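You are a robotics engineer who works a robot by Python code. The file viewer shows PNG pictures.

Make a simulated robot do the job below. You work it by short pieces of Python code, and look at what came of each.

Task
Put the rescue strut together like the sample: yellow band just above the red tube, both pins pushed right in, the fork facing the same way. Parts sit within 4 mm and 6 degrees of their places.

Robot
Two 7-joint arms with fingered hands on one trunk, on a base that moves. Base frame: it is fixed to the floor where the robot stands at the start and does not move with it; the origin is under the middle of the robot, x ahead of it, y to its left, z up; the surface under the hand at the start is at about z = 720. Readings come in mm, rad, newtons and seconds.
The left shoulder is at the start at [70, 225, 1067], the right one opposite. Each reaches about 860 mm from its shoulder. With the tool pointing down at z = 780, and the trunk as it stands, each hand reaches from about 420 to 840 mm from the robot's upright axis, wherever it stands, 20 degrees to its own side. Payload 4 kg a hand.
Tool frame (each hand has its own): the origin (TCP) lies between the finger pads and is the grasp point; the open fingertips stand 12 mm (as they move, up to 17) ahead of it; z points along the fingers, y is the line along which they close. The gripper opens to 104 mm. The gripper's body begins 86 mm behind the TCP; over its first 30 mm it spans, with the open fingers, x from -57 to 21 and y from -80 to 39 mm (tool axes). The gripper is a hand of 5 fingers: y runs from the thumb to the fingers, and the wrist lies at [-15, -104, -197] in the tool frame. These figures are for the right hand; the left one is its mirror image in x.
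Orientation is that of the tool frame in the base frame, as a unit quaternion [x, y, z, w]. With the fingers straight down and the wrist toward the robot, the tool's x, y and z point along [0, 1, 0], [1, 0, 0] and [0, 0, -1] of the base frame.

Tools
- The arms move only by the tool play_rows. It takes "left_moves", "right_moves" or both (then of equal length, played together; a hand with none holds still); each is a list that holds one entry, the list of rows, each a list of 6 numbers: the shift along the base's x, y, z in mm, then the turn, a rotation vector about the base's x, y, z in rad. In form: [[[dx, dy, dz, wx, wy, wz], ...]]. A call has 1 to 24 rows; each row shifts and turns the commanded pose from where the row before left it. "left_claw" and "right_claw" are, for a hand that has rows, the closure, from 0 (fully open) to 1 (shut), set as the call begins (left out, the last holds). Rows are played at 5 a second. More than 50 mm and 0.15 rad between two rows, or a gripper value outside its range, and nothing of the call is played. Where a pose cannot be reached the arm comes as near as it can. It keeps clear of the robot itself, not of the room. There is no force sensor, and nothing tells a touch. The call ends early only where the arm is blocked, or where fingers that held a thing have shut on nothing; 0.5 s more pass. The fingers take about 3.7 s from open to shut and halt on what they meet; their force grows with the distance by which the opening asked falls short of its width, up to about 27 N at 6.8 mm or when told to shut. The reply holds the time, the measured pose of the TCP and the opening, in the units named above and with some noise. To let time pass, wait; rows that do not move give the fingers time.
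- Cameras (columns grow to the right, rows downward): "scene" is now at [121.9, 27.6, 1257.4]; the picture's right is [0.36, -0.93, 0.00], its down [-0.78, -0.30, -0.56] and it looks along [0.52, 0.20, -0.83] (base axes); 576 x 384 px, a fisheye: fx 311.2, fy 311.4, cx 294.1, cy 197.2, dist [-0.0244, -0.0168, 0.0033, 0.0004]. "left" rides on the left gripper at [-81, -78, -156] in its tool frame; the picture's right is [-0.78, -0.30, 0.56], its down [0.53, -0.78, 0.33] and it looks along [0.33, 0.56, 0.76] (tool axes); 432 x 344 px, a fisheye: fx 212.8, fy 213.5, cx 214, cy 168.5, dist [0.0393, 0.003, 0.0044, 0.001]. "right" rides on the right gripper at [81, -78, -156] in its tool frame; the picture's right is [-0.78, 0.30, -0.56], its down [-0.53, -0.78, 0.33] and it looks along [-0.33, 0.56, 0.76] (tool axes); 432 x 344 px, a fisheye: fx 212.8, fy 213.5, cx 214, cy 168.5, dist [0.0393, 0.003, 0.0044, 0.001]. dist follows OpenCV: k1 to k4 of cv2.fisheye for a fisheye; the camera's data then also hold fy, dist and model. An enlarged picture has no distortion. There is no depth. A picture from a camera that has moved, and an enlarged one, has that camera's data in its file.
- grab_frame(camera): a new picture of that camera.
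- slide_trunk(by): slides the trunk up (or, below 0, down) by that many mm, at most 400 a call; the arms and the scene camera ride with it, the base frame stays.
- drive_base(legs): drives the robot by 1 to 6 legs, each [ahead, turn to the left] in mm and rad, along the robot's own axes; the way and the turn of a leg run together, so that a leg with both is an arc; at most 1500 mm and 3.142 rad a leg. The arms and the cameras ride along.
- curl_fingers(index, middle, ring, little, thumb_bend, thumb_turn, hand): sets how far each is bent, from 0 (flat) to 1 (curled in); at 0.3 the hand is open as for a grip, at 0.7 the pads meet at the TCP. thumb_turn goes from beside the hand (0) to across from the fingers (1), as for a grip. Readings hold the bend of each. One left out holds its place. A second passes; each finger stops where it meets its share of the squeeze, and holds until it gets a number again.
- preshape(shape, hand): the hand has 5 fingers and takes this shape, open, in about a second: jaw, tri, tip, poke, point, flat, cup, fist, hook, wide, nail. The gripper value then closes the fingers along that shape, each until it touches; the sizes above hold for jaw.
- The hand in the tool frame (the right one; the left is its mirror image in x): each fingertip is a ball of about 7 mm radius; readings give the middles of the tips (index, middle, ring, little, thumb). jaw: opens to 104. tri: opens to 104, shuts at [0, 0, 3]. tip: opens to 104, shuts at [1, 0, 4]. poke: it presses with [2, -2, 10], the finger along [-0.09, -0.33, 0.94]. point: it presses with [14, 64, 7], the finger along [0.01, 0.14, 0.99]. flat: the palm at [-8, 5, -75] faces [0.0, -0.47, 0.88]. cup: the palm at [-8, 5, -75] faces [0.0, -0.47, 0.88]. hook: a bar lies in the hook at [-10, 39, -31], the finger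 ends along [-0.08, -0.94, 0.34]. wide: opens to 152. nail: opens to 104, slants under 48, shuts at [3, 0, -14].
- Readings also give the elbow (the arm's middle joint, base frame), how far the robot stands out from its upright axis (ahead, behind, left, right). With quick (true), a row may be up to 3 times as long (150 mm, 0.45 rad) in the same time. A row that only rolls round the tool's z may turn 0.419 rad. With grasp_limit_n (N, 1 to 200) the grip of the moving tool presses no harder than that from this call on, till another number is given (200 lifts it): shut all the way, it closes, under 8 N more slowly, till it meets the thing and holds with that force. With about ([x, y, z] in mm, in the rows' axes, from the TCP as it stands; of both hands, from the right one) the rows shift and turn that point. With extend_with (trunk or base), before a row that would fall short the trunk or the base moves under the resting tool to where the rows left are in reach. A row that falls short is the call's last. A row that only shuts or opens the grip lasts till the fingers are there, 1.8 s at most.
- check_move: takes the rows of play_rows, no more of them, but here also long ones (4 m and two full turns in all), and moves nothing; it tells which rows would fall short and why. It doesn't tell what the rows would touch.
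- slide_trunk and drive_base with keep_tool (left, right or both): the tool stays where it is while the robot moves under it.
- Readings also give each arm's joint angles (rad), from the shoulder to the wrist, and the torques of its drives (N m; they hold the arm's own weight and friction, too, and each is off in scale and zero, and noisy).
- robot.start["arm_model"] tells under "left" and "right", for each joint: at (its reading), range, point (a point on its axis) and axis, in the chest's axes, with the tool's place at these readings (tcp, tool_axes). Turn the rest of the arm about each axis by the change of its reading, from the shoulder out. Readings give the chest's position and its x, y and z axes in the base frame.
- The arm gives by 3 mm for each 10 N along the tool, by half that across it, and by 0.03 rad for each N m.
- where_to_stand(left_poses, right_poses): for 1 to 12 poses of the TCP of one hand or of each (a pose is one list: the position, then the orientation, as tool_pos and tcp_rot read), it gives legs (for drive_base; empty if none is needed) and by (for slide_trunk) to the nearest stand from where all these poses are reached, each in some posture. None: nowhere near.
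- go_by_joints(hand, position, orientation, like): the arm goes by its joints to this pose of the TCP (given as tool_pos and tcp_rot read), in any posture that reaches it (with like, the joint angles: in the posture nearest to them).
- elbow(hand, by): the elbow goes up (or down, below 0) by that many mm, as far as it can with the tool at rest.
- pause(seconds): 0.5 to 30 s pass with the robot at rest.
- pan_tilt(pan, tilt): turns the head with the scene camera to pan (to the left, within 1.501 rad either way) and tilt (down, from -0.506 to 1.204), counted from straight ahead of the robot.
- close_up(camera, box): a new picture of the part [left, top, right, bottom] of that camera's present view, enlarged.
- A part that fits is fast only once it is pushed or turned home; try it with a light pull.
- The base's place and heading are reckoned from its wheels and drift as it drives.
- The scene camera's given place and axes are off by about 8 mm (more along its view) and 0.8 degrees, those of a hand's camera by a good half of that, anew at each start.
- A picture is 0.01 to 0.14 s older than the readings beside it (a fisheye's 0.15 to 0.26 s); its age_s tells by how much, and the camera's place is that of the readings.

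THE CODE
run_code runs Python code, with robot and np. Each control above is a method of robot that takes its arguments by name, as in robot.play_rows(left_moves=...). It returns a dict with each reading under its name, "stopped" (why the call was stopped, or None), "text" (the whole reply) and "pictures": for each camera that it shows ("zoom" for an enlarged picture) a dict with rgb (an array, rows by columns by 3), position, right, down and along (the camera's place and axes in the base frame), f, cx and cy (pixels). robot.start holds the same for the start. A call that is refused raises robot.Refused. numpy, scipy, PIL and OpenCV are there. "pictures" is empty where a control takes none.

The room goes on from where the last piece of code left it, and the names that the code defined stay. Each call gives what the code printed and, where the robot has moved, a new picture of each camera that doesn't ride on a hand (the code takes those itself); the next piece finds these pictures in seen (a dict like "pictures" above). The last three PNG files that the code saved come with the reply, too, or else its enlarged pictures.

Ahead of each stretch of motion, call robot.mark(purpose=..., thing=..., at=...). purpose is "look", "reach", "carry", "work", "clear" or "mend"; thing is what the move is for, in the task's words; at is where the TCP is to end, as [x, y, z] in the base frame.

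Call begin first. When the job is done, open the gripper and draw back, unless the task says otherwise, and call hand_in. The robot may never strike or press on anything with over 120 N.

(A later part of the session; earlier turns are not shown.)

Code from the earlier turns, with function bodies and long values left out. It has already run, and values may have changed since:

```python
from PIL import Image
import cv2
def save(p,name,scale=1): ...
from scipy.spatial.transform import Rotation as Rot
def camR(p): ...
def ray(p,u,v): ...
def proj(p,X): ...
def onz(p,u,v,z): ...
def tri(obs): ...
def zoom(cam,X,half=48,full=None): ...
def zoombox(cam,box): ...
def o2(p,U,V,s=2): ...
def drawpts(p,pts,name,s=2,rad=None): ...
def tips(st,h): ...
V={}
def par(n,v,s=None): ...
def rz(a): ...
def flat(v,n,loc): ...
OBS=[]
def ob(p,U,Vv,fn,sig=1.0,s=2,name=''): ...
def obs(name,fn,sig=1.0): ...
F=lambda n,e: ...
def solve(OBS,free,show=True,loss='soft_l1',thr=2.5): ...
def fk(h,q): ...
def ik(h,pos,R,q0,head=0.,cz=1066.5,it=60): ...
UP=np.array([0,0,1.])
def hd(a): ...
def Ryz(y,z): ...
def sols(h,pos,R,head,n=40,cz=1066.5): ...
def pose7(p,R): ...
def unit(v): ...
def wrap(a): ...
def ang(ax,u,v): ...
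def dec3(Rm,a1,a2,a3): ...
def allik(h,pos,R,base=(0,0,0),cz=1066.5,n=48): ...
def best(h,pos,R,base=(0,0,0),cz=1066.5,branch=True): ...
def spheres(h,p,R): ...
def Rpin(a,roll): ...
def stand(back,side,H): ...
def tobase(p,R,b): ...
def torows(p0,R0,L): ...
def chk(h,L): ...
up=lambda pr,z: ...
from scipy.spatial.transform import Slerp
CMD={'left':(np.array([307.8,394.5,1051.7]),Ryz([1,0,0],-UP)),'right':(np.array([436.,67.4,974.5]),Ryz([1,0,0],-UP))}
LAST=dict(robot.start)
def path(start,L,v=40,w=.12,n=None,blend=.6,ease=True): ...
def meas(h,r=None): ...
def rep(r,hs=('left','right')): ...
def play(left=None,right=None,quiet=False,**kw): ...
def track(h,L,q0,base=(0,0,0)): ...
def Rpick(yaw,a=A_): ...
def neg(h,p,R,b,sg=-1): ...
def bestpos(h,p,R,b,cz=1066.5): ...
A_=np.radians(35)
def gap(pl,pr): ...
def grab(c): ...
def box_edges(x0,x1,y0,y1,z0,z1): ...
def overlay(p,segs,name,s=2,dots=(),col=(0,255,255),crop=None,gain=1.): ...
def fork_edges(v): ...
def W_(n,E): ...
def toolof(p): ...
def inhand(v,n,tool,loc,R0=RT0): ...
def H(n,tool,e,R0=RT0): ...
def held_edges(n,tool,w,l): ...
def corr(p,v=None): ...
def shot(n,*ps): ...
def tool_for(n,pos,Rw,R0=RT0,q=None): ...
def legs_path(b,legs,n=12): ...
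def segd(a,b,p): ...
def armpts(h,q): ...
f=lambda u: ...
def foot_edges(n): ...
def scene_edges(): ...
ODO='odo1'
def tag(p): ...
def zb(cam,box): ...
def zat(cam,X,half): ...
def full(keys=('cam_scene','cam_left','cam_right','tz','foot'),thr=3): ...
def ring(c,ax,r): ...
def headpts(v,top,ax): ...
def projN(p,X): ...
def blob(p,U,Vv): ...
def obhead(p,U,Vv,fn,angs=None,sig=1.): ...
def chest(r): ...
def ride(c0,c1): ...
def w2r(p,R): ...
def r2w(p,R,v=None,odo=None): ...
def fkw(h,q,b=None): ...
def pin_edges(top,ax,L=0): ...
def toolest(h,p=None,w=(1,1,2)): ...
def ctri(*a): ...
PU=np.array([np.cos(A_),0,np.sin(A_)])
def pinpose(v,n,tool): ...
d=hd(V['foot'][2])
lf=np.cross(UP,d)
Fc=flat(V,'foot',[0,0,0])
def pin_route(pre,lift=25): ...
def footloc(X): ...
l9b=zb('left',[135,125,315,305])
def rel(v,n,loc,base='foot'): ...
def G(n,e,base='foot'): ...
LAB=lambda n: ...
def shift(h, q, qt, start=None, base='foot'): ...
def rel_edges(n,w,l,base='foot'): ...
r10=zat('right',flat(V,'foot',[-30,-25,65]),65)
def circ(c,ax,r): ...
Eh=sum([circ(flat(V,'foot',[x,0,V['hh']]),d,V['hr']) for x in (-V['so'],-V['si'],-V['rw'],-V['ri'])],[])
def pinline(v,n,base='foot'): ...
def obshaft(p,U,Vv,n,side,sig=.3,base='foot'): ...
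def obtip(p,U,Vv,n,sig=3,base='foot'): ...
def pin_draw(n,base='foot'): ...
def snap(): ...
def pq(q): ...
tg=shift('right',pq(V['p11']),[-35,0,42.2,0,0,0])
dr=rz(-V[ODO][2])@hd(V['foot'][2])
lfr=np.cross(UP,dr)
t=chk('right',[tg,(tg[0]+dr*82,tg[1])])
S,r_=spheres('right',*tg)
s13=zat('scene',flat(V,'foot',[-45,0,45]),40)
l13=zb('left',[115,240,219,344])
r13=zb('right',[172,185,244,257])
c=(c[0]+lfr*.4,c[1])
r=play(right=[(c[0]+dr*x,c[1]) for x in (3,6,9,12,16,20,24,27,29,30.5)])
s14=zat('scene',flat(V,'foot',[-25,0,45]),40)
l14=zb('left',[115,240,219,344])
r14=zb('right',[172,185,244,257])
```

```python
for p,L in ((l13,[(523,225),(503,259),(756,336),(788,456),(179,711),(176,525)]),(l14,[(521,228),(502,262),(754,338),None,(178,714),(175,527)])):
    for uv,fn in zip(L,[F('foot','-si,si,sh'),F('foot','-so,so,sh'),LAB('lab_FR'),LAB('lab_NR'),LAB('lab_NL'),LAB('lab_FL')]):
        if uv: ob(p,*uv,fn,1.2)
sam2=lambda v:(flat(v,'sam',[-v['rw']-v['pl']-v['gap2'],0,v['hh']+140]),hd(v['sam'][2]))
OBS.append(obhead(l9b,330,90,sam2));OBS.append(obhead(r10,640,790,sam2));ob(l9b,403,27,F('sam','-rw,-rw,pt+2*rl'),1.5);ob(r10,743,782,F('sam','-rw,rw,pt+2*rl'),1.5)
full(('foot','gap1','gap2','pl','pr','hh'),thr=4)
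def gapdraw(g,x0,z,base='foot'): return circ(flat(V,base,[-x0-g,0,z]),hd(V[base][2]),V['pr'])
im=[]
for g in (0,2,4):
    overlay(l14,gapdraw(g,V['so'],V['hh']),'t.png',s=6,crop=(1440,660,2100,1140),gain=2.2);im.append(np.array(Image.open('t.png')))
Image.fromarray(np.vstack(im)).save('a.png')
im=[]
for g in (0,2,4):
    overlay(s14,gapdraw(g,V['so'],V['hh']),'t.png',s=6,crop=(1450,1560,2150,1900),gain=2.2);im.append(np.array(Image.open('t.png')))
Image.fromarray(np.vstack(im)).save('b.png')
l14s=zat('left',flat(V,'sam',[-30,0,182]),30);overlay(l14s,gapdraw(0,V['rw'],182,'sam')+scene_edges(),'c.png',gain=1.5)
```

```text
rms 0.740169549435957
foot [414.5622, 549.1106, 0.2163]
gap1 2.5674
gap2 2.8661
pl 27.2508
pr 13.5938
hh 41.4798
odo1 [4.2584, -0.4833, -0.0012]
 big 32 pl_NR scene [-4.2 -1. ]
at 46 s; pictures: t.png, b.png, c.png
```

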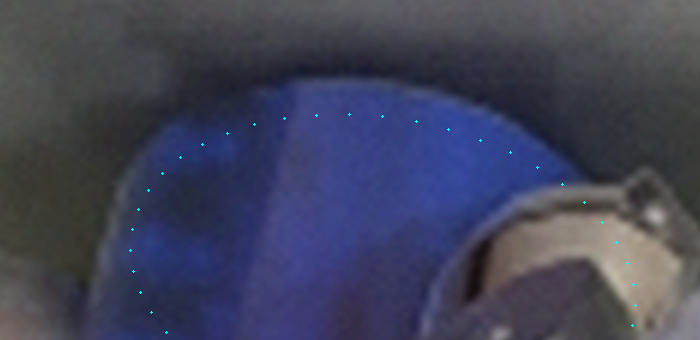

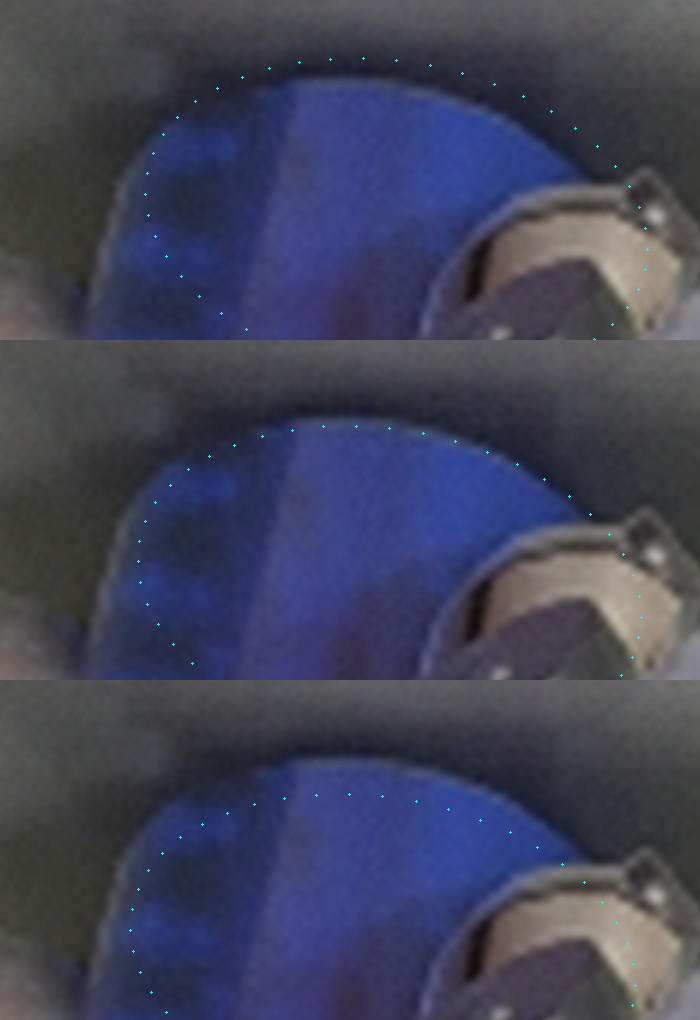

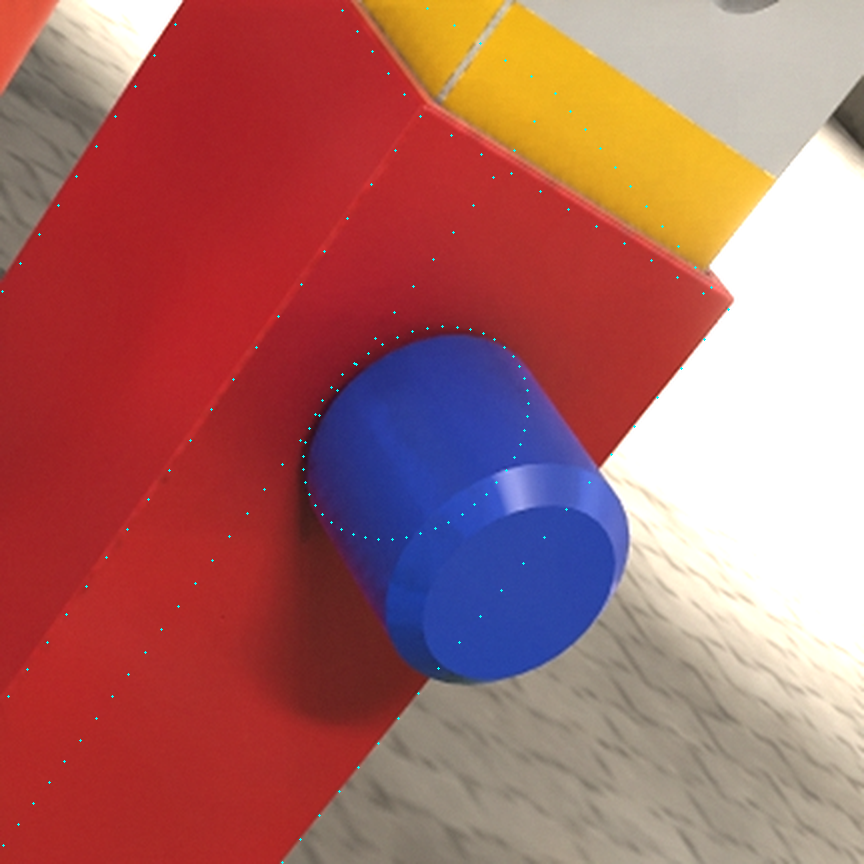

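View /workdir/runs/start0/a.png

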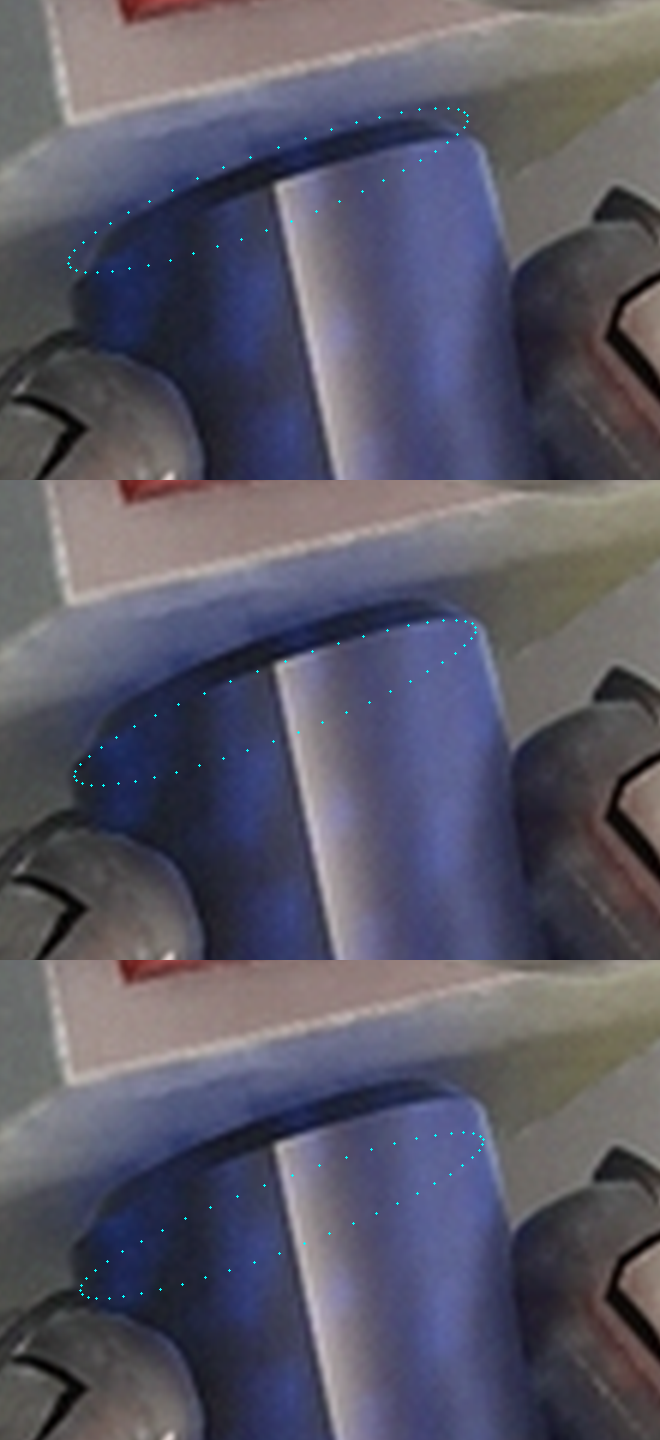

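```python
c=CMD['right']
r=play(right=[(c[0]+dr*x,c[1]) for x in (1,2)]);print(r['right_joint torques'],r['left_joint torques'])
l15=zb('left',[115,240,219,344])
r=play(right=[(c[0]+dr*x,c[1]) for x in (-1,-4,-5.5)]);print(r['right_joint torques'],r['left_joint torques'],r['right_fingertips'])
l16=zb('left',[115,240,219,344])
def crop(p,b,s=6,g=2.): return cv2.resize(np.clip(p['rgb'][b[1]:b[3],b[0]:b[2]]*g,0,255).astype(np.uint8),None,fx=s,fy=s,interpolation=cv2.INTER_CUBIC)
Image.fromarray(np.vstack([crop(p,(235,105,375,185),5) for p in (l14,l15,l16)])).save('a.png')
```

```text
right t 46.6 pos [358.  542.7 762.4] err [-4.1 -1.  -0.2] [ 0.009 -0.002  0.002] open 16.8 q [ 1.59 -0.02 -2.1   1.65 -2.71  1.04 -2.87]
[17.94, 2.01, 6.15, -2.5, -1.72, 0.57, -0.19] [19.94, 4.85, 2.76, 6.18, 1.01, 0.3, 0.03]
right t 47.6 pos [356.3 543.2 763.5] err [1.5 1.1 0.9] [ 0.008 -0.006 -0.   ] open 16.7 q [ 1.59 -0.03 -2.1   1.66 -2.71  1.06 -2.86]
[14.42, -0.92, 6.36, 0.26, -1.17, 0.13, 0.0] [18.83, 4.9, 2.83, 5.33, 0.8, 0.49, -0.05] [[1.3, 14.3, 4.3], [-10.7, 12.9, 2.5], [-25.4, -3.8, -65.8], [-36.8, -5.8, -70.2], [-4.4, -21.0, 3.0]]
at 48 s; pictures: scene, a.png
```

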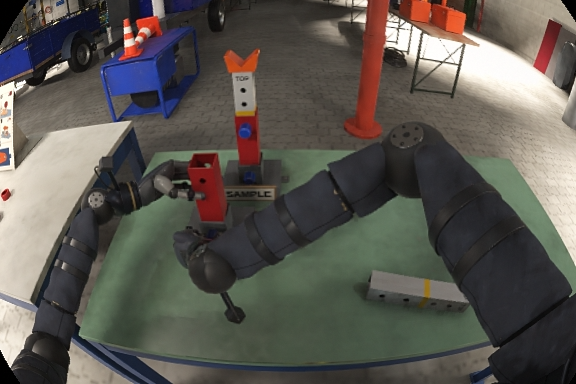

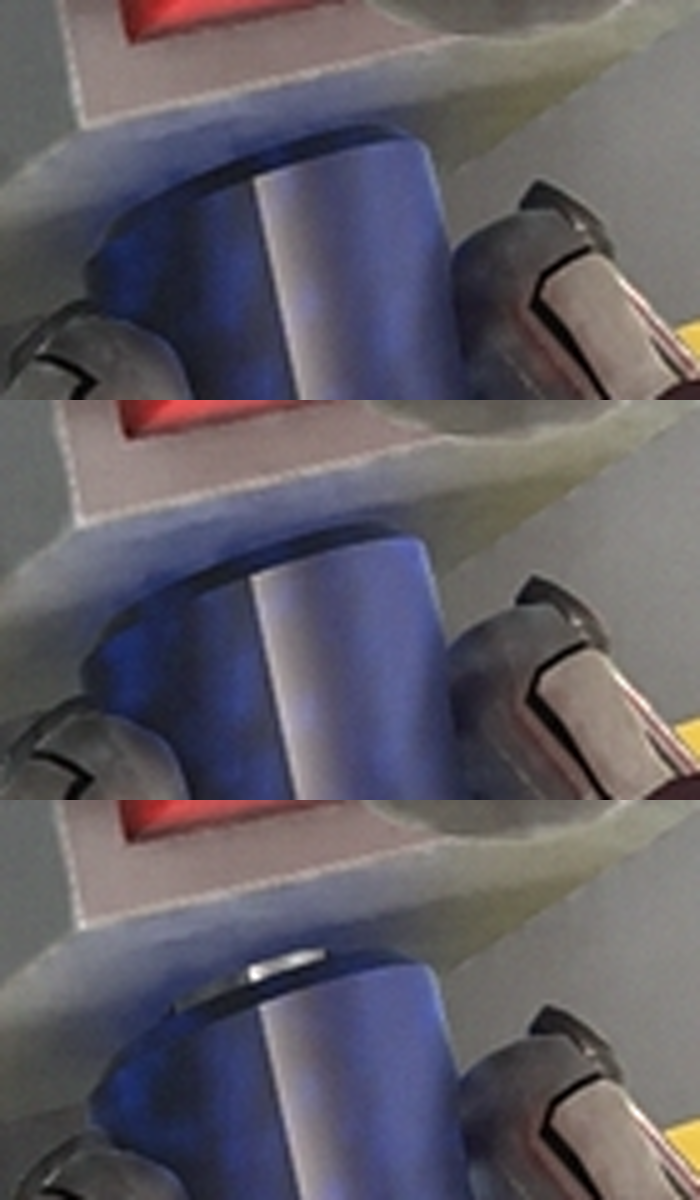

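```python
r=play(right=[(c[0]+dr*x,c[1]) for x in (-2,2,4.5,5.5)]);print(r['right_joint torques'],r['left_joint torques'])
l17=zb('left',[115,240,219,344])
r=play(right=[(c[0]+dr*x,c[1]) for x in (1,-3,-5)]);print(r['right_joint torques'],r['left_joint torques'],r['right_fingertips'])
l18=zb('left',[115,240,219,344])
Image.fromarray(np.vstack([crop(p,(235,105,375,185),5) for p in (l15,l17,l18)])).save('a.png')
s18=zat('scene',flat(V,'foot',[-25,0,45]),40);overlay(s18,foot_edges('foot'),'b.png',gain=1.4)
```

```text
right t 48.5 pos [359.4 543.3 762.8] err [-6.1 -1.1  0.2] [0.008 0.001 0.001] open 17.1 q [ 1.59 -0.02 -2.1   1.64 -2.71  1.04 -2.87]
[18.97, 2.43, 6.77, -4.86, -2.47, 0.84, -0.38] [19.36, 3.57, 2.9, 6.32, 1.08, 0.32, 0.02]
right t 49.5 pos [356.9 543.7 761.9] err [ 1.6  1.5 -0.7] [ 0.009 -0.005 -0.003] open 16.6 q [ 1.59 -0.03 -2.1   1.65 -2.72  1.05 -2.86]
[14.91, -0.86, 6.42, 0.97, -1.27, 0.32, 0.0] [18.57, 5.1, 2.68, 5.22, 0.57, 0.56, -0.04] [[1.3, 14.3, 4.3], [-11.1, 12.0, 2.9], [-25.4, -3.8, -65.8], [-36.8, -5.8, -70.2], [-6.3, -22.2, 3.1]]
at 50 s; pictures: scene, a.png, b.png
```

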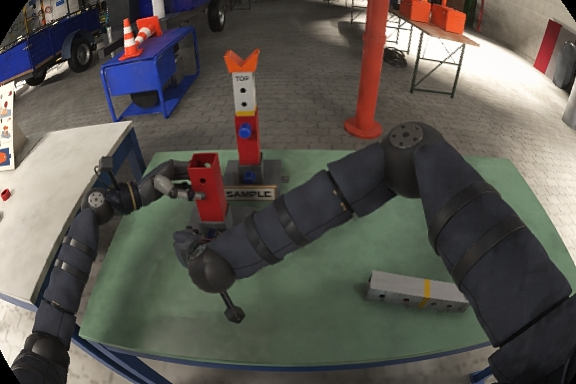

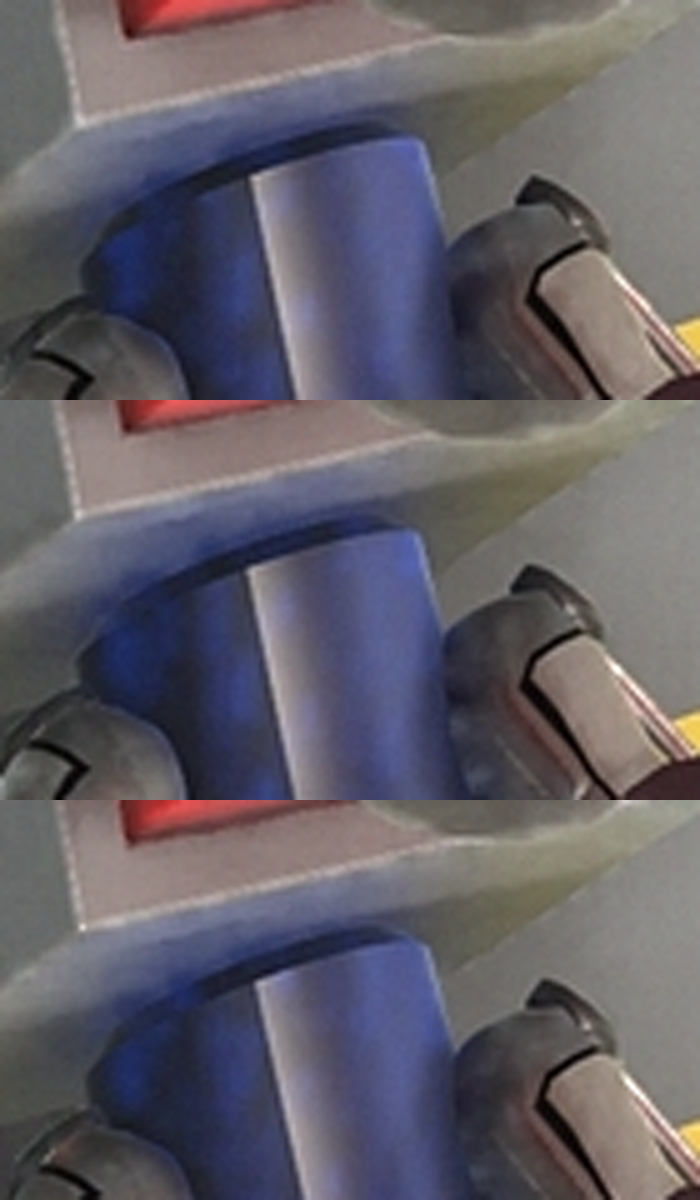

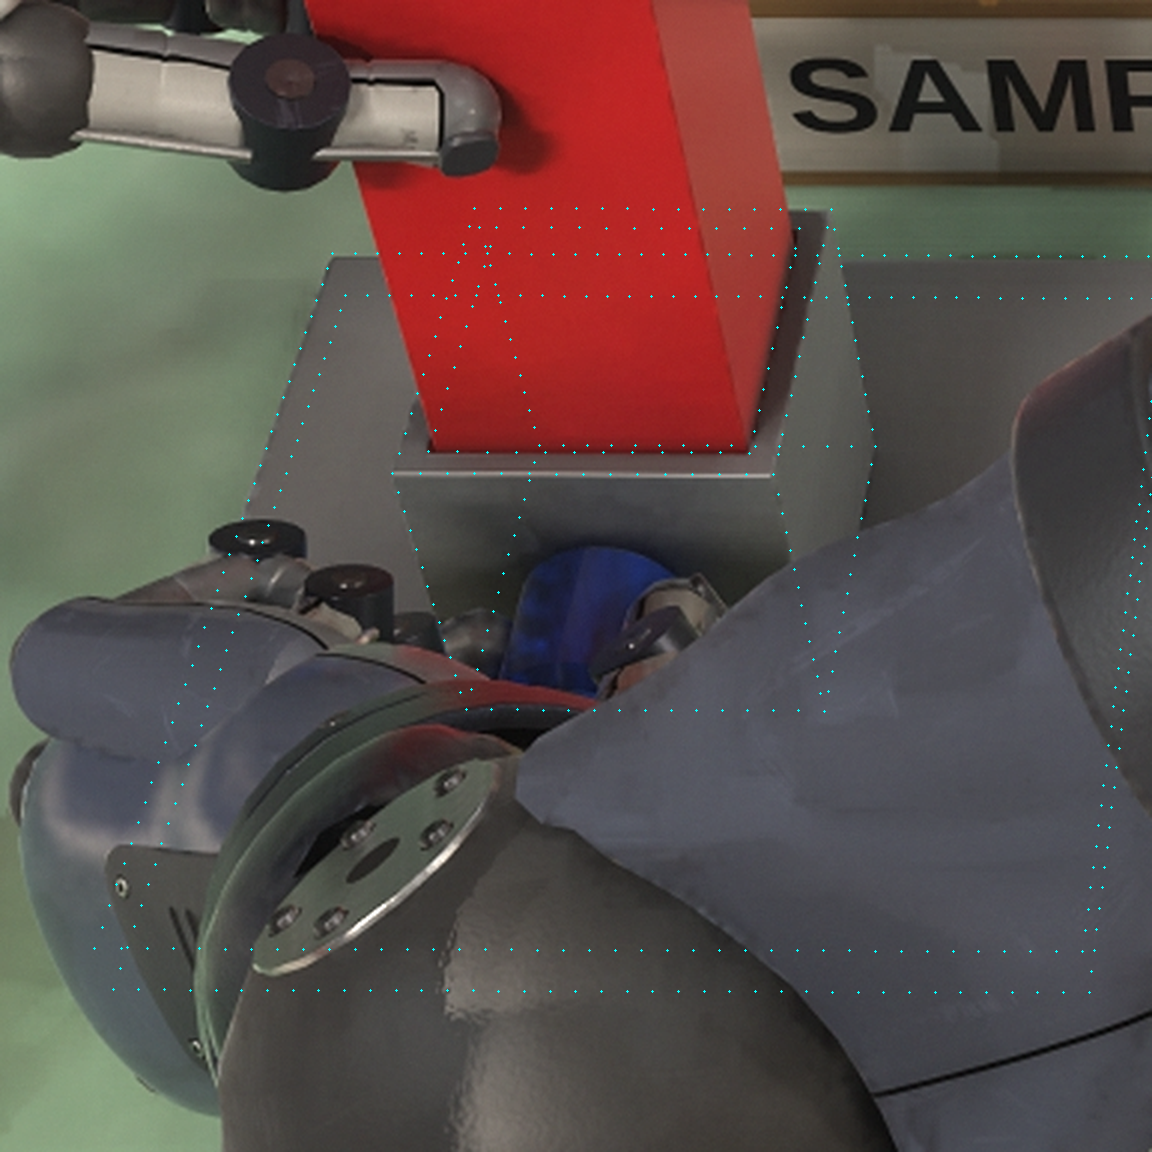

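```python
BASE=tuple(LAST['robot x, y, heading']);print(BASE)
gG=w2r(flat(V,'grey',[1.5,-84.3,22]),Ryz(hd(V['grey'][2]),-UP))
def pivot(g,th):
    o,_=w2r(flat(V,'grey',[0,110,0]),np.eye(3));M=Rot.from_rotvec(-hd(V['grey'][2]-V[ODO][2])*th).as_matrix();return o+M@(g[0]-o),M@g[1]
print(pivot(gG,np.pi/2))
for Hh in (-.05,-.12,-.2):
    B=(BASE[0],BASE[1],Hh);print('H',Hh)
    for P_ in (up(gG,90),gG,pivot(gG,.5),pivot(gG,1.0),pivot(gG,1.57),up(pivot(gG,1.57),230)): print('  ',bestpos('left',*P_,B))
    for yaw in (-1.,-.7,-.4,-.1):
        g=w2r(flat(V,'pin2',[0,0,100]),Rpick(yaw,A_));print('  pin',yaw,bestpos('right',*g,B),round(gap(gG,g)),round(gap(up(gG,90),up(g,60))))
for Hh in (.37,.45,.52):
    B=(BASE[0],BASE[1],Hh);print('H',Hh,[bestpos('left',*w2r(Fc+[0,0,z],Ryz(d,-lf)),B) for z in (296,420)])
    for ro in (22,28,35):
        R=Rpin(A_-.08,np.radians(ro));print('  ',ro,[bestpos('right',*w2r(Fc+[0,0,182]-d*x,R),B)[:2] for x in (140,45)])
```

```text
(-134.3, 245.1, 0.369)
(array([335.72 , 222.656, 915.253]), array([[ 0.   ,  0.999, -0.047],
       [ 0.   , -0.047, -0.999],
       [-1.   ,  0.   , -0.   ]]))
H -0.05
   (np.float64(0.11), array([ 1.46, -0.29, -1.58,  1.38,  0.82, -1.63,  1.65]), array([ 249.,  336., 1033.]))
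   (np.float64(0.11), array([ 1.19, -0.29, -1.59,  1.3 ,  0.55, -1.58,  1.6 ]), array([228., 337., 950.]))
   (np.float64(0.5), array([ 1.35,  0.09, -1.57,  1.82,  0.61, -1.3 ,  1.98]), array([269., 461., 993.]))
   (np.float64(0.38), array([ 0.81,  0.41, -1.04,  2.13,  0.44, -1.06,  1.78]), array([183., 571., 860.]))
   (np.float64(0.36), array([ 0.5 ,  0.82, -0.9 ,  2.15,  0.28, -0.19,  2.18]), array([ 83., 689., 864.]))
   (np.float64(0.23), array([ 0.8 ,  0.4 , -0.34,  2.28,  0.94, -1.07,  1.78]), array([185., 578., 866.]))
  pin -1.0 (np.float64(0.31), array([ 1.71,  1.25, -2.03,  1.91, -2.55,  0.91, -0.85]), array([  31., -296., 1074.])) 27 11
  pin -0.7 (np.float64(0.56), array([ 0.84,  1.3 , -0.99,  1.82, -2.3 ,  0.76, -1.56]), array([  -6., -301., 1005.])) 64 53
  pin -0.4 (np.float64(0.8), array([ 1.45,  1.33, -1.71,  1.66, -1.68,  0.46, -2.21]), array([   6., -303., 1052.])) 108 100
  pin -0.1 (np.float64(0.1), array([ 0.57,  1.03, -0.38,  1.44, -1.59,  1.01, -2.9 ]), array([  20., -268.,  929.])) 139 125
H -0.12
   (np.float64(0.19), array([ 1.46, -0.21, -1.58,  1.45,  0.82, -1.67,  1.7 ]), array([ 266.,  334., 1032.]))
   (np.float64(0.19), array([ 1.2 , -0.21, -1.58,  1.37,  0.56, -1.62,  1.65]), array([246., 336., 950.]))
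   (np.float64(0.58), array([ 1.36,  0.17, -1.58,  1.88,  0.6 , -1.32,  2.04]), array([286., 459., 999.]))
   (np.float64(0.32), array([ 0.8 ,  0.5 , -1.02,  2.19,  0.42, -1.07,  1.84]), array([198., 576., 866.]))
   (np.float64(0.31), array([ 0.36,  0.86, -0.76,  2.2 ,  0.29, -0.2 ,  2.14]), array([ 83., 689., 861.]))
   (np.float64(0.18), array([ 0.76,  0.49, -0.28,  2.34,  0.94, -1.07,  1.83]), array([195., 585., 868.]))
  pin -1.0 (np.float64(0.33), array([ 1.75,  1.11, -2.09,  1.86, -2.53,  0.88, -0.81]), array([  33., -292., 1086.])) 27 11
  pin -0.7 (np.float64(0.57), array([ 1.17,  1.21, -1.36,  1.77, -2.3 ,  0.72, -1.52]), array([  -4., -302., 1018.])) 64 53
  pin -0.4 (np.float64(0.79), array([ 1.47,  1.21, -1.73,  1.61, -1.67,  0.47, -2.21]), array([   5., -303., 1050.])) 108 100
  pin -0.1 (np.float64(0.09), array([ 0.73,  0.96, -0.55,  1.38, -1.59,  1.01, -2.91]), array([  20., -267.,  932.])) 139 125
H -0.2
   (np.float64(0.29), array([ 1.46, -0.11, -1.57,  1.52,  0.83, -1.71,  1.74]), array([ 285.,  331., 1031.]))
   (np.float64(0.28), array([ 1.21, -0.12, -1.58,  1.45,  0.57, -1.65,  1.7 ]), array([265., 334., 951.]))
   (np.float64(0.57), array([ 1.75,  0.19, -1.96,  1.94,  0.74, -1.11,  2.42]), array([ 305.,  430., 1117.]))
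   (np.float64(0.25), array([ 0.77,  0.6 , -0.99,  2.26,  0.39, -1.08,  1.9 ]), array([214., 580., 872.]))
   (np.float64(0.26), array([ 0.22,  0.95, -0.64,  2.25,  0.06, -0.19,  2.39]), array([ 90., 695., 872.]))
   (np.float64(0.12), array([ 0.71,  0.59, -0.19,  2.4 ,  0.95, -1.08,  1.87]), array([206., 590., 870.]))
  pin -1.0 (np.float64(0.36), array([ 1.77,  0.96, -2.13,  1.79, -2.51,  0.84, -0.79]), array([  34., -285., 1096.])) 27 11
  pin -0.7 (np.float64(0.59), array([ 1.36,  1.09, -1.57,  1.7 , -2.28,  0.68, -1.48]), array([  -2., -300., 1031.])) 64 53
  pin -0.4 (np.float64(0.76), array([ 1.48,  1.08, -1.73,  1.54, -1.64,  0.47, -2.24]), array([   4., -299., 1048.])) 108 100
  pin -0.1 (np.float64(0.07), array([ 0.88,  0.87, -0.71,  1.31, -1.59,  1.  , -2.93]), array([  20., -264.,  936.])) 139 125
H 0.37 [(np.float64(0.96), array([ 0.76,  0.57, -0.44,  1.56,  1.87, -0.8 ,  0.68]), array([-18., 715., 875.])), (np.float64(0.95), array([ 1.02,  0.57, -0.44,  1.56,  1.76, -0.89,  0.98]), array([ 21., 730., 935.]))]
   22 [(np.float64(0.29), array([ 2.12, -0.11, -2.04,  1.97, -2.27,  1.11, -2.68])), (np.float64(0.26), array([ 2.2 , -0.14, -2.27,  1.74, -2.23,  0.75, -2.72]))]
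   28 [(np.float64(0.22), array([ 2.16, -0.17, -2.05,  1.91, -2.14,  1.08, -2.78])), (np.float64(0.17), array([ 2.27, -0.23, -2.33,  1.69, -2.05,  0.69, -2.83]))]
   35 [(np.float64(0.12), array([ 2.29, -0.28, -2.13,  1.85, -1.94,  0.97, -2.87])), (np.float64(0.01), array([ 2.36, -0.37, -2.42,  1.63, -1.8 ,  0.61, -2.99]))]
H 0.45 [(np.float64(0.89), array([ 0.85,  0.49, -0.55,  1.47,  1.91, -0.79,  0.63]), array([-22., 712., 885.])), (np.float64(0.94), array([ 1.15,  0.56, -0.67,  1.47,  1.92, -0.78,  0.89]), array([  1., 743., 965.]))]
   22 [(np.float64(0.36), array([ 2.12, -0.04, -2.07,  2.03, -2.27,  1.15, -2.64])), (np.float64(0.29), array([ 2.17, -0.03, -2.26,  1.82, -2.27,  0.83, -2.72]))]
   28 [(np.float64(0.28), array([ 2.22, -0.13, -2.11,  1.98, -2.12,  1.07, -2.7 ])), (np.float64(0.2), array([ 2.28, -0.16, -2.36,  1.77, -2.09,  0.73, -2.77]))]
   35 [(np.float64(0.18), array([ 2.3 , -0.22, -2.16,  1.91, -1.95,  1.  , -2.82])), (np.float64(0.08), array([ 2.37, -0.3 , -2.46,  1.7 , -1.85,  0.63, -2.92]))]
H 0.52 [(np.float64(0.84), array([ 0.95,  0.45, -0.7 ,  1.39,  2.02, -0.75,  0.56]), array([-29., 716., 903.])), (np.float64(0.87), array([ 1.21,  0.47, -0.75,  1.4 ,  1.98, -0.77,  0.83]), array([ -6., 737., 975.]))]
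   22 [(np.float64(0.4), array([ 2.13,  0.02, -2.09,  2.08, -2.27,  1.18, -2.6 ])), (np.float64(0.28), array([ 2.15,  0.08, -2.26,  1.88, -2.29,  0.9 , -2.72]))]
   28 [(np.float64(0.33), array([ 2.22, -0.07, -2.14,  2.03, -2.13,  1.1 , -2.66])), (np.float64(0.21), array([ 2.26, -0.05, -2.36,  1.83, -2.13,  0.8 , -2.77]))]
   35 [(np.float64(0.23), array([ 2.3 , -0.16, -2.19,  1.97, -1.96,  1.03, -2.77])), (np.float64(0.11), array([ 2.35, -0.2 , -2.45,  1.77, -1.91,  0.7 , -2.89]))]
at 50 s; pictures: none, as the robot has not moved
```

```python
B3=(BASE[0],BASE[1],-.13)
def frombase(p,R,b): return rz(b[2])@p+[b[0],b[1],0],rz(b[2])@R
def rebase(P_,b_from,b_to): return frombase(*tobase(*P_,b_from),b_to)
Rp2=Rpick(-.45,A_)
gP2=w2r(flat(V,'pin2',[0,0,V['ph']-12])+Rp2[:,1]*1.5-Rp2@PU*2.8-[.5,.3,0],Rp2)
preL=rebase(up(gG,105),B3,BASE);preR=rebase(up(gP2,75),B3,BASE);print(preL[0],preR[0])
cl=CMD['left'];cr_=CMD['right']
def mix(a,b,t,tr=None): return a[0]+(b[0]-a[0])*t,Slerp([0,1],Rot.from_matrix([a[1],b[1]]))(t if tr is None else tr).as_matrix()
w1=(cl[0]+lfr*25+UP*60,cl[1]);w2=(cl[0]+lfr*5-dr*10+UP*150,mix(cl,preL,.25)[1]);w3=(cl[0]-lfr*120-dr*40+UP*135,mix(cl,preL,.7)[1])
PL=path(cl,[w1,w2,w3,preL],n=22)
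out=(cr_[0]-dr*45+UP*45,cr_[1])
qa=track('right',[out],LAST['right_joint angles'],BASE)[-1][0];qb=bestpos('right',*preR,BASE)[1];print(qa,qb)
JP=[fkw('right',qa+(qb-qa)*t) for t in np.linspace(0,1,7)]
PR=path(cr_,[(cr_[0]-dr*25+UP*12,cr_[1]),out]+[((out[0]+(preR[0]-out[0])*t)*.5+.5*j[0],j[1]) for t,j in zip(np.linspace(0,1,7),JP)][1:-1]+[preR],n=24,blend=.4)
PL=[cl]*2+PL
def boxd(X,w,z0,z1,base='foot',x0=None):
    L=rz(-V[base][2])@(X-flat(V,base,[0,0,0]));lo=np.array([-w if x0 is None else x0,-w,z0]);hi=np.array([w,w,z1]);return np.linalg.norm(np.maximum(0,np.maximum(lo-L,L-hi)))
def armsph(h,q,b):
    Ap=armpts(h,q)@rz(b[2]).T+[b[0],b[1],0];t=np.linspace(0,1,7)[:,None]
    return np.vstack([Ap[0]+(Ap[1]-Ap[0])*t,Ap[1]+(Ap[2]-Ap[1])*t]),np.r_[np.full(7,58.),np.linspace(55,42,7)]
def body(h,P_,q,b):
    a,ra=spheres(h,*P_);c,rc=armsph(h,q,b);return np.vstack([a[5:],c]),np.r_[ra[5:],rc]
def clear(h,P_,q,b,top=212):
    S,r_=body(h,P_,q,b);S=S+[V[ODO][0],V[ODO][1],0]
    return round(min(min(boxd(x,25,0,top),boxd(x,30,0,72,x0=-60))-k for x,k in zip(S,r_))),round(min(boxd(x,36,0,362,'sam',-55)-k for x,k in zip(S,r_))),round((S[:,2]-r_).min()-V['tz'])
def sim(PL,PR,ql,qr,b,top=212,step=2):
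    tl_=track('left',PL,ql,b);tr_=track('right',PR,qr,b)
    for i in list(range(0,len(PL)-1,step))+[len(PL)-1]:
        a,ra=body('left',PL[i],tl_[i][0],b);c,rc=body('right',PR[i],tr_[i][0],b)
        print(i,'L',footloc(r2w(*PL[i])[0]).round(),clear('left',PL[i],tl_[i][0],b,top),tl_[i][2].round(),'R',footloc(r2w(*PR[i])[0]).round(),clear('right',PR[i],tr_[i][0],b,top),'gap',round((np.linalg.norm(a[:,None]-c[None],axis=2)-ra[:,None]-rc[None]).min()),'e',round(max(tl_[i][1],tr_[i][1]),3))
    return tl_[-1][0],tr_[-1][0]
ql,qr=sim(PL,PR,LAST['left_joint angles'],LAST['right_joint angles'],BASE);print(ql,qr)
def mx(h,L): rows=np.array(torows(*CMD[h],L));return np.linalg.norm(rows[:,:3],axis=1).max().round(1),np.linalg.norm(rows[:,3:],axis=1).max().round(3)
print(mx('left',PL),mx('right',PR))
def chk2(PL,PR): return robot.check_move(left_moves=[torows(*CMD['left'],PL)],right_moves=[torows(*CMD['right'],PR)])['text']
print(chk2(PL,PR))
P2=path(up(gG,105),[gG])+[pivot(gG,t) for t in np.linspace(0,1.57,12)]+[up(pivot(gG,1.57),z) for z in np.linspace(0,230,6)]
print(sim(P2,[gP2]*len(P2),ql,qr,B3))
```

```text
[383.588 255.726 847.953] [569.898 160.299 895.385]
[ 1.673 -0.031 -2.038  1.817 -2.627  1.186 -2.853] [ 1.64  1.23 -1.71  1.66 -1.68  0.64 -2.12]
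0 L [  4.  10. 149.] (14, 96, 67) [-38. 699. 846.] R [-69.   4.  50.] (22, 223, 26) gap 49 e 0.0
2 L [  4.  14. 160.] (16, 99, 72) [-37. 703. 851.] R [-93.  -8.  87.] (44, 245, 65) gap 41 e 0.0
4 L [  3.  29. 208.] (27, 109, 96) [-34. 724. 875.] R [-69. -49.  89.] (20, 195, 75) gap 59 e 0.0
6 L [ -2.  23. 258.] (45, 108, 139) [-24. 747. 918.] R [-49. -89.  93.] (1, 155, 86) gap 94 e 0.0
8 L [ -8.   5. 293.] (69, 103, 180) [ -3. 756. 959.] R [ -30. -129.   97.] (38, 123, 97) gap 119 e 0.0
10 L [-17. -30. 293.] (67, 102, 204) [ 24. 748. 983.] R [ -13. -168.  104.] (75, 105, 110) gap 123 e 0.0
12 L [-26. -68. 289.] (72, 110, 228) [  59.  729. 1007.] R [   3. -206.  111.] (122, 115, 122) gap 112 e 0.0
14 L [ -36. -107.  280.] (75, 119, 251) [  95.  699. 1030.] R [  18. -245.  121.] (174, 133, 134) gap 81 e 0.0
16 L [ -48. -148.  249.] (73, 135, 254) [ 122.  665. 1033.] R [  33. -284.  132.] (229, 166, 144) gap 77 e 0.0
18 L [ -61. -191.  210.] (97, 159, 220) [ 145.  625. 1028.] R [  47. -325.  144.] (278, 211, 156) gap 68 e 0.0
20 L [ -74. -234.  170.] (141, 189, 184) [ 163.  576. 1022.] R [  59. -367.  158.] (335, 264, 163) gap 69 e 0.0
22 L [ -86. -273.  135.] (169, 220, 150) [ 173.  525. 1014.] R [  70. -406.  171.] (378, 313, 168) gap 94 e 0.0
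23 L [ -89. -282.  127.] (170, 227, 142) [ 174.  513. 1013.] R [  72. -415.  174.] (385, 325, 169) gap 95 e 0.0
[ 1.394 -0.205 -1.467  1.459  0.732 -1.758  1.624] [ 1.506  1.234 -1.545  1.662 -1.711  0.687 -2.128]
(np.float64(29.9), np.float64(0.09)) (np.float64(30.3), np.float64(0.124))
every row is in reach
left fingertips at the last pose, as now bent (base frame): [[409.0, 262.0, 844.0], [402.0, 277.0, 844.0], [395.0, 292.0, 848.0], [383.0, 302.0, 860.0], [354.0, 241.0, 845.0]]
right fingertips at the last pose, as now bent (base frame): [[584.0, 165.0, 894.0], [583.0, 153.0, 887.0], [569.0, 102.0, 936.0], [568.0, 89.0, 933.0], [549.0, 156.0, 890.0]]
0 L [-199. -513.  115.] (180, 284, 130) [ 264.  333. 1006.] R [-122. -707.   99.] (653, 649, 94) gap 93 e 0.0
2 L [-199. -513.   59.] (174, 289, 74) [258. 335. 979.] R [-122. -707.   99.] (653, 649, 94) gap 94 e 0.0
4 L [-199. -513.   22.] (175, 294, 37) [252. 335. 961.] R [-122. -707.   99.] (653, 649, 94) gap 103 e 0.0
6 L [-198. -508.   49.] (142, 270, 63) [264. 367. 962.] R [-122. -707.   99.] (653, 649, 94) gap 121 e 0.0
8 L [-192. -487.  101.] (86, 241, 104) [275. 438. 956.] R [-122. -707.   99.] (653, 649, 94) gap 166 e 0.0
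10 L [-183. -453.  144.] (67, 235, 132) [264. 516. 940.] R [-122. -707.   99.] (653, 649, 94) gap 219 e 0.0
12 L [-171. -409.  175.] (98, 272, 141) [227. 595. 920.] R [-122. -707.   99.] (653, 649, 94) gap 261 e 0.0
14 L [-157. -358.  193.] (137, 279, 124) [166. 663. 903.] R [-122. -707.   99.] (653, 649, 94) gap 314 e 0.0
16 L [-143. -304.  194.] (123, 244, 94) [ 91. 695. 873.] R [-122. -707.   99.] (653, 649, 94) gap 334 e 0.0
18 L [-143. -304.  240.] (124, 244, 121) [112. 703. 900.] R [-122. -707.   99.] (653, 649, 94) gap 334 e 0.0
20 L [-143. -304.  332.] (147, 244, 181) [150. 711. 960.] R [-122. -707.   99.] (653, 649, 94) gap 334 e 0.0
22 L [-143. -304.  424.] (174, 248, 241) [ 177.  708. 1020.] R [-122. -707.   99.] (653, 649, 94) gap 334 e 0.0
(array([ 1.252,  1.028, -0.954,  2.344,  0.755, -0.564,  2.427]), array([ 1.38 ,  1.206, -1.609,  1.622, -1.797,  0.508, -2.092]))
at 50 s; pictures: scene
```

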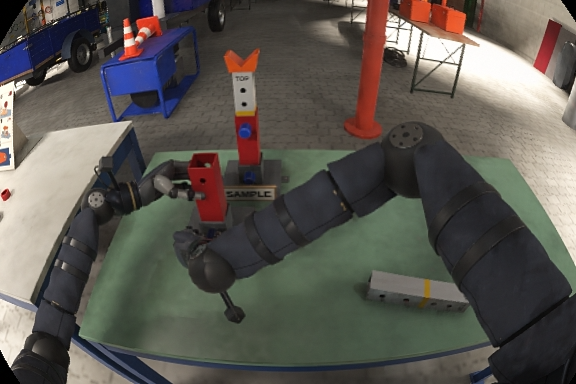

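```python
cr2=(cr_[0]+UP*2.5+dr*0.0,cr_[1])
out=(cr_[0]-dr*60+UP*45-lfr*10,cr_[1])
mid=[((out[0]+(preR[0]-out[0])*t)*.5+.5*j[0]-dr*k,j[1]) for t,j,k in zip(np.linspace(0,1,7),JP,(0,42,35,15,5,0,0))][1:-1]
PR=path(cr2,[(cr_[0]-dr*28+UP*10,cr_[1]),out]+mid+[preR],n=24,blend=.4)
ql,qr=sim(PL,PR,LAST['left_joint angles'],LAST['right_joint angles'],BASE)
t=chk2(PL,PR);print(t,mx('right',PR))
tr_=track('right',PR,LAST['right_joint angles'],BASE)
mc=min(clear('right',PR[i],tr_[i][0],BASE)[0] for i in range(1,24));print(mc)
if 'every row' in t and mc>20:
    robot.mark(purpose='clear',thing='first pin and red tube',at=out[0].tolist())
    r=play(left=[cl]*4,right=[cr_,cr_,cr_,cr2],left_claw=.28,right_claw=.62);print(r['left_fingertips'],r['right_fingertips'])
    l19=zb('left',[115,240,219,344]);overlay(l19,[],'a.png',gain=1.5)
```

```text
0 L [  4.  10. 149.] (14, 96, 67) [-38. 699. 846.] R [-70.   4.  49.] (24, 224, 25) gap 51 e 0.0
2 L [  4.  14. 160.] (16, 99, 72) [-37. 703. 851.] R [-113.  -13.   86.] (63, 265, 63) gap 58 e 0.0
4 L [  3.  29. 208.] (27, 109, 96) [-34. 724. 875.] R [-111.  -50.   89.] (51, 238, 74) gap 86 e 0.0
6 L [ -2.  23. 258.] (45, 108, 139) [-24. 747. 918.] R [-96. -89.  92.] (36, 204, 85) gap 112 e 0.0
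8 L [ -8.   5. 293.] (69, 103, 180) [ -3. 756. 959.] R [ -72. -129.   97.] (46, 166, 97) gap 127 e 0.0
10 L [-17. -30. 293.] (67, 102, 204) [ 24. 748. 983.] R [ -44. -168.  103.] (80, 134, 109) gap 120 e 0.0
12 L [-26. -68. 289.] (72, 110, 228) [  59.  729. 1007.] R [ -16. -206.  110.] (122, 130, 122) gap 123 e 0.0
14 L [ -36. -107.  280.] (75, 119, 251) [  95.  699. 1030.] R [   6. -245.  120.] (173, 141, 134) gap 85 e 0.0
16 L [ -48. -148.  249.] (73, 135, 254) [ 122.  665. 1033.] R [  26. -284.  131.] (227, 168, 144) gap 76 e 0.0
18 L [ -61. -191.  210.] (97, 159, 220) [ 145.  625. 1028.] R [  44. -325.  144.] (278, 211, 156) gap 66 e 0.0
20 L [ -74. -234.  170.] (141, 189, 184) [ 163.  576. 1022.] R [  58. -367.  158.] (335, 263, 163) gap 68 e 0.0
22 L [ -86. -273.  135.] (169, 220, 150) [ 173.  525. 1014.] R [  70. -406.  171.] (378, 313, 168) gap 94 e 0.0
23 L [ -89. -282.  127.] (170, 227, 142) [ 174.  513. 1013.] R [  72. -415.  174.] (385, 325, 169) gap 95 e 0.0
every row is in reach
left fingertips at the last pose, as now bent (base frame): [[409.0, 262.0, 844.0], [402.0, 277.0, 844.0], [395.0, 292.0, 848.0], [383.0, 302.0, 860.0], [354.0, 241.0, 845.0]]
right fingertips at the last pose, as now bent (base frame): [[584.0, 165.0, 894.0], [583.0, 154.0, 888.0], [569.0, 102.0, 936.0], [568.0, 90.0, 933.0], [548.0, 156.0, 890.0]] (np.float64(31.6), np.float64(0.125))
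35
left t 51.6 pos [410.6 560.4 871. ] err [-0.6  0.2  1.4] [-0.002  0.002 -0.002] open 75.6 q [ 0.63  0.56 -0.46  1.45  1.79 -0.85  0.32]
right t 51.6 pos [354.1 542.  766.4] err [-1.2 -0.2  1.3] [ 0.01  -0.005  0.001] open 39.2 q [ 1.6  -0.03 -2.1   1.66 -2.71  1.06 -2.86]
[[-5.4, 43.9, 4.7], [11.3, 44.1, 3.8], [28.2, 45.5, 0.3], [41.4, 44.4, -12.4], [0.1, -46.1, 3.3]] [[8.5, 26.6, 4.0], [-8.7, 26.4, 4.8], [-25.1, -6.7, -55.3], [-35.4, -7.8, -62.8], [0.4, -27.5, 3.0]]
at 52 s; pictures: scene, a.png
```

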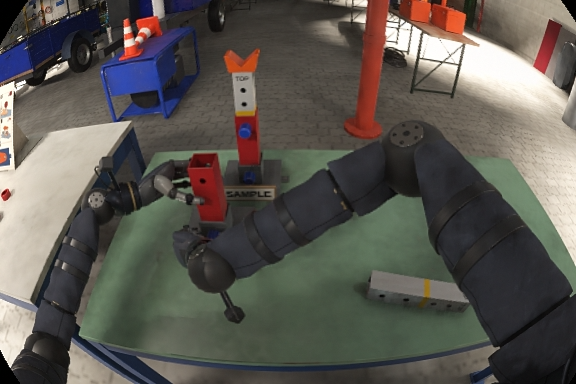

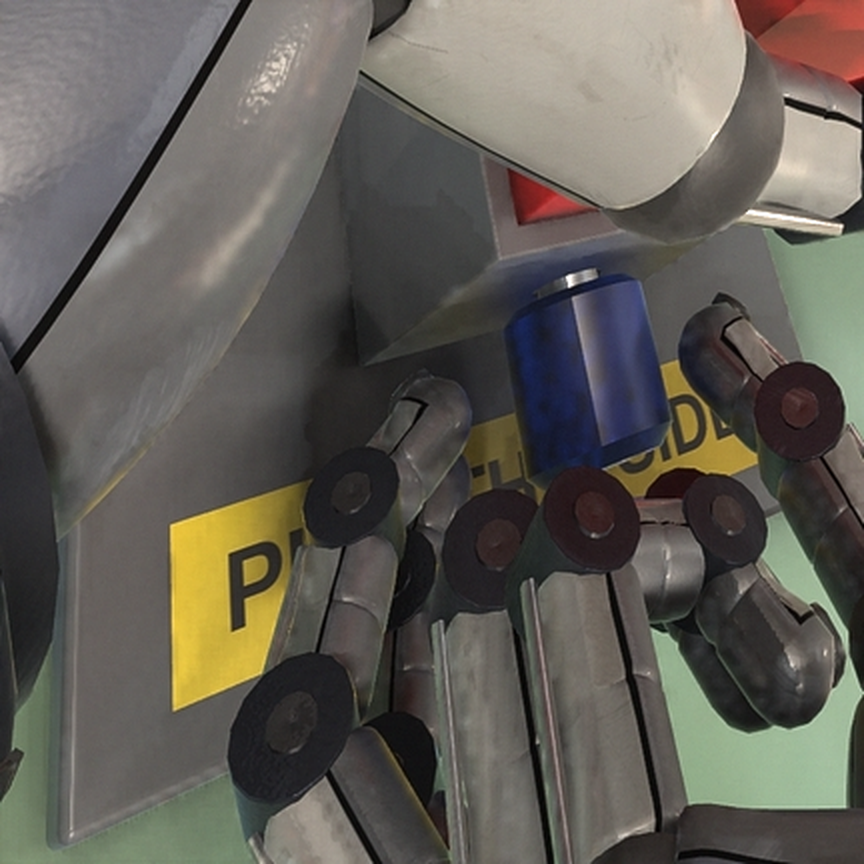

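```python
def tipto(loc,i=1,R=None):
    R=CMD['right'][1] if R is None else R
    return w2r(flat(V,'foot',loc),np.eye(3))[0]-R@np.array(LAST['right_fingertips'][i]),R
m0=footloc(r2w(*CMD['right'])[0]+CMD['right'][1]@np.array(LAST['right_fingertips'][1]));print(m0)
robot.mark(purpose='work',thing='first pin',at=tipto([-65.5,0,42])[0].tolist())
PP=[tipto(l) for l in ([m0[0]-7,m0[1],m0[2]],[m0[0]-19,m0[1]-1,m0[2]],[-72,m0[1]-7,42],[-75,9,42],[-74,1.5,42],[-70,0,42],[-67,0,42],[-65.5,0,42])]
r=play(right=PP);print(r['right_joint torques'],r['right_fingertips'])
l20=zb('left',[115,240,219,344]);overlay(l20,[],'a.png',gain=1.5)
Image.fromarray(np.vstack([crop(p,(235,105,375,185),5) for p in (l17,l19,l20)])).save('b.png')
```

```text
[-46.976  30.617  39.05 ]
right t 53.7 pos [342.2 507.3 768.1] err [-1.5 -1.   0. ] [ 0.009 -0.003  0.002] open 39.6 q [ 1.6   0.05 -2.11  1.81 -2.77  1.13 -2.82]
[14.79, 2.13, 4.76, -0.64, -1.07, 0.67, 0.06] [[8.5, 26.6, 4.0], [-8.8, 26.6, 4.0], [-25.1, -6.7, -55.3], [-35.4, -7.8, -62.8], [0.4, -27.5, 3.0]]
at 54 s; pictures: scene, a.png, b.png
```

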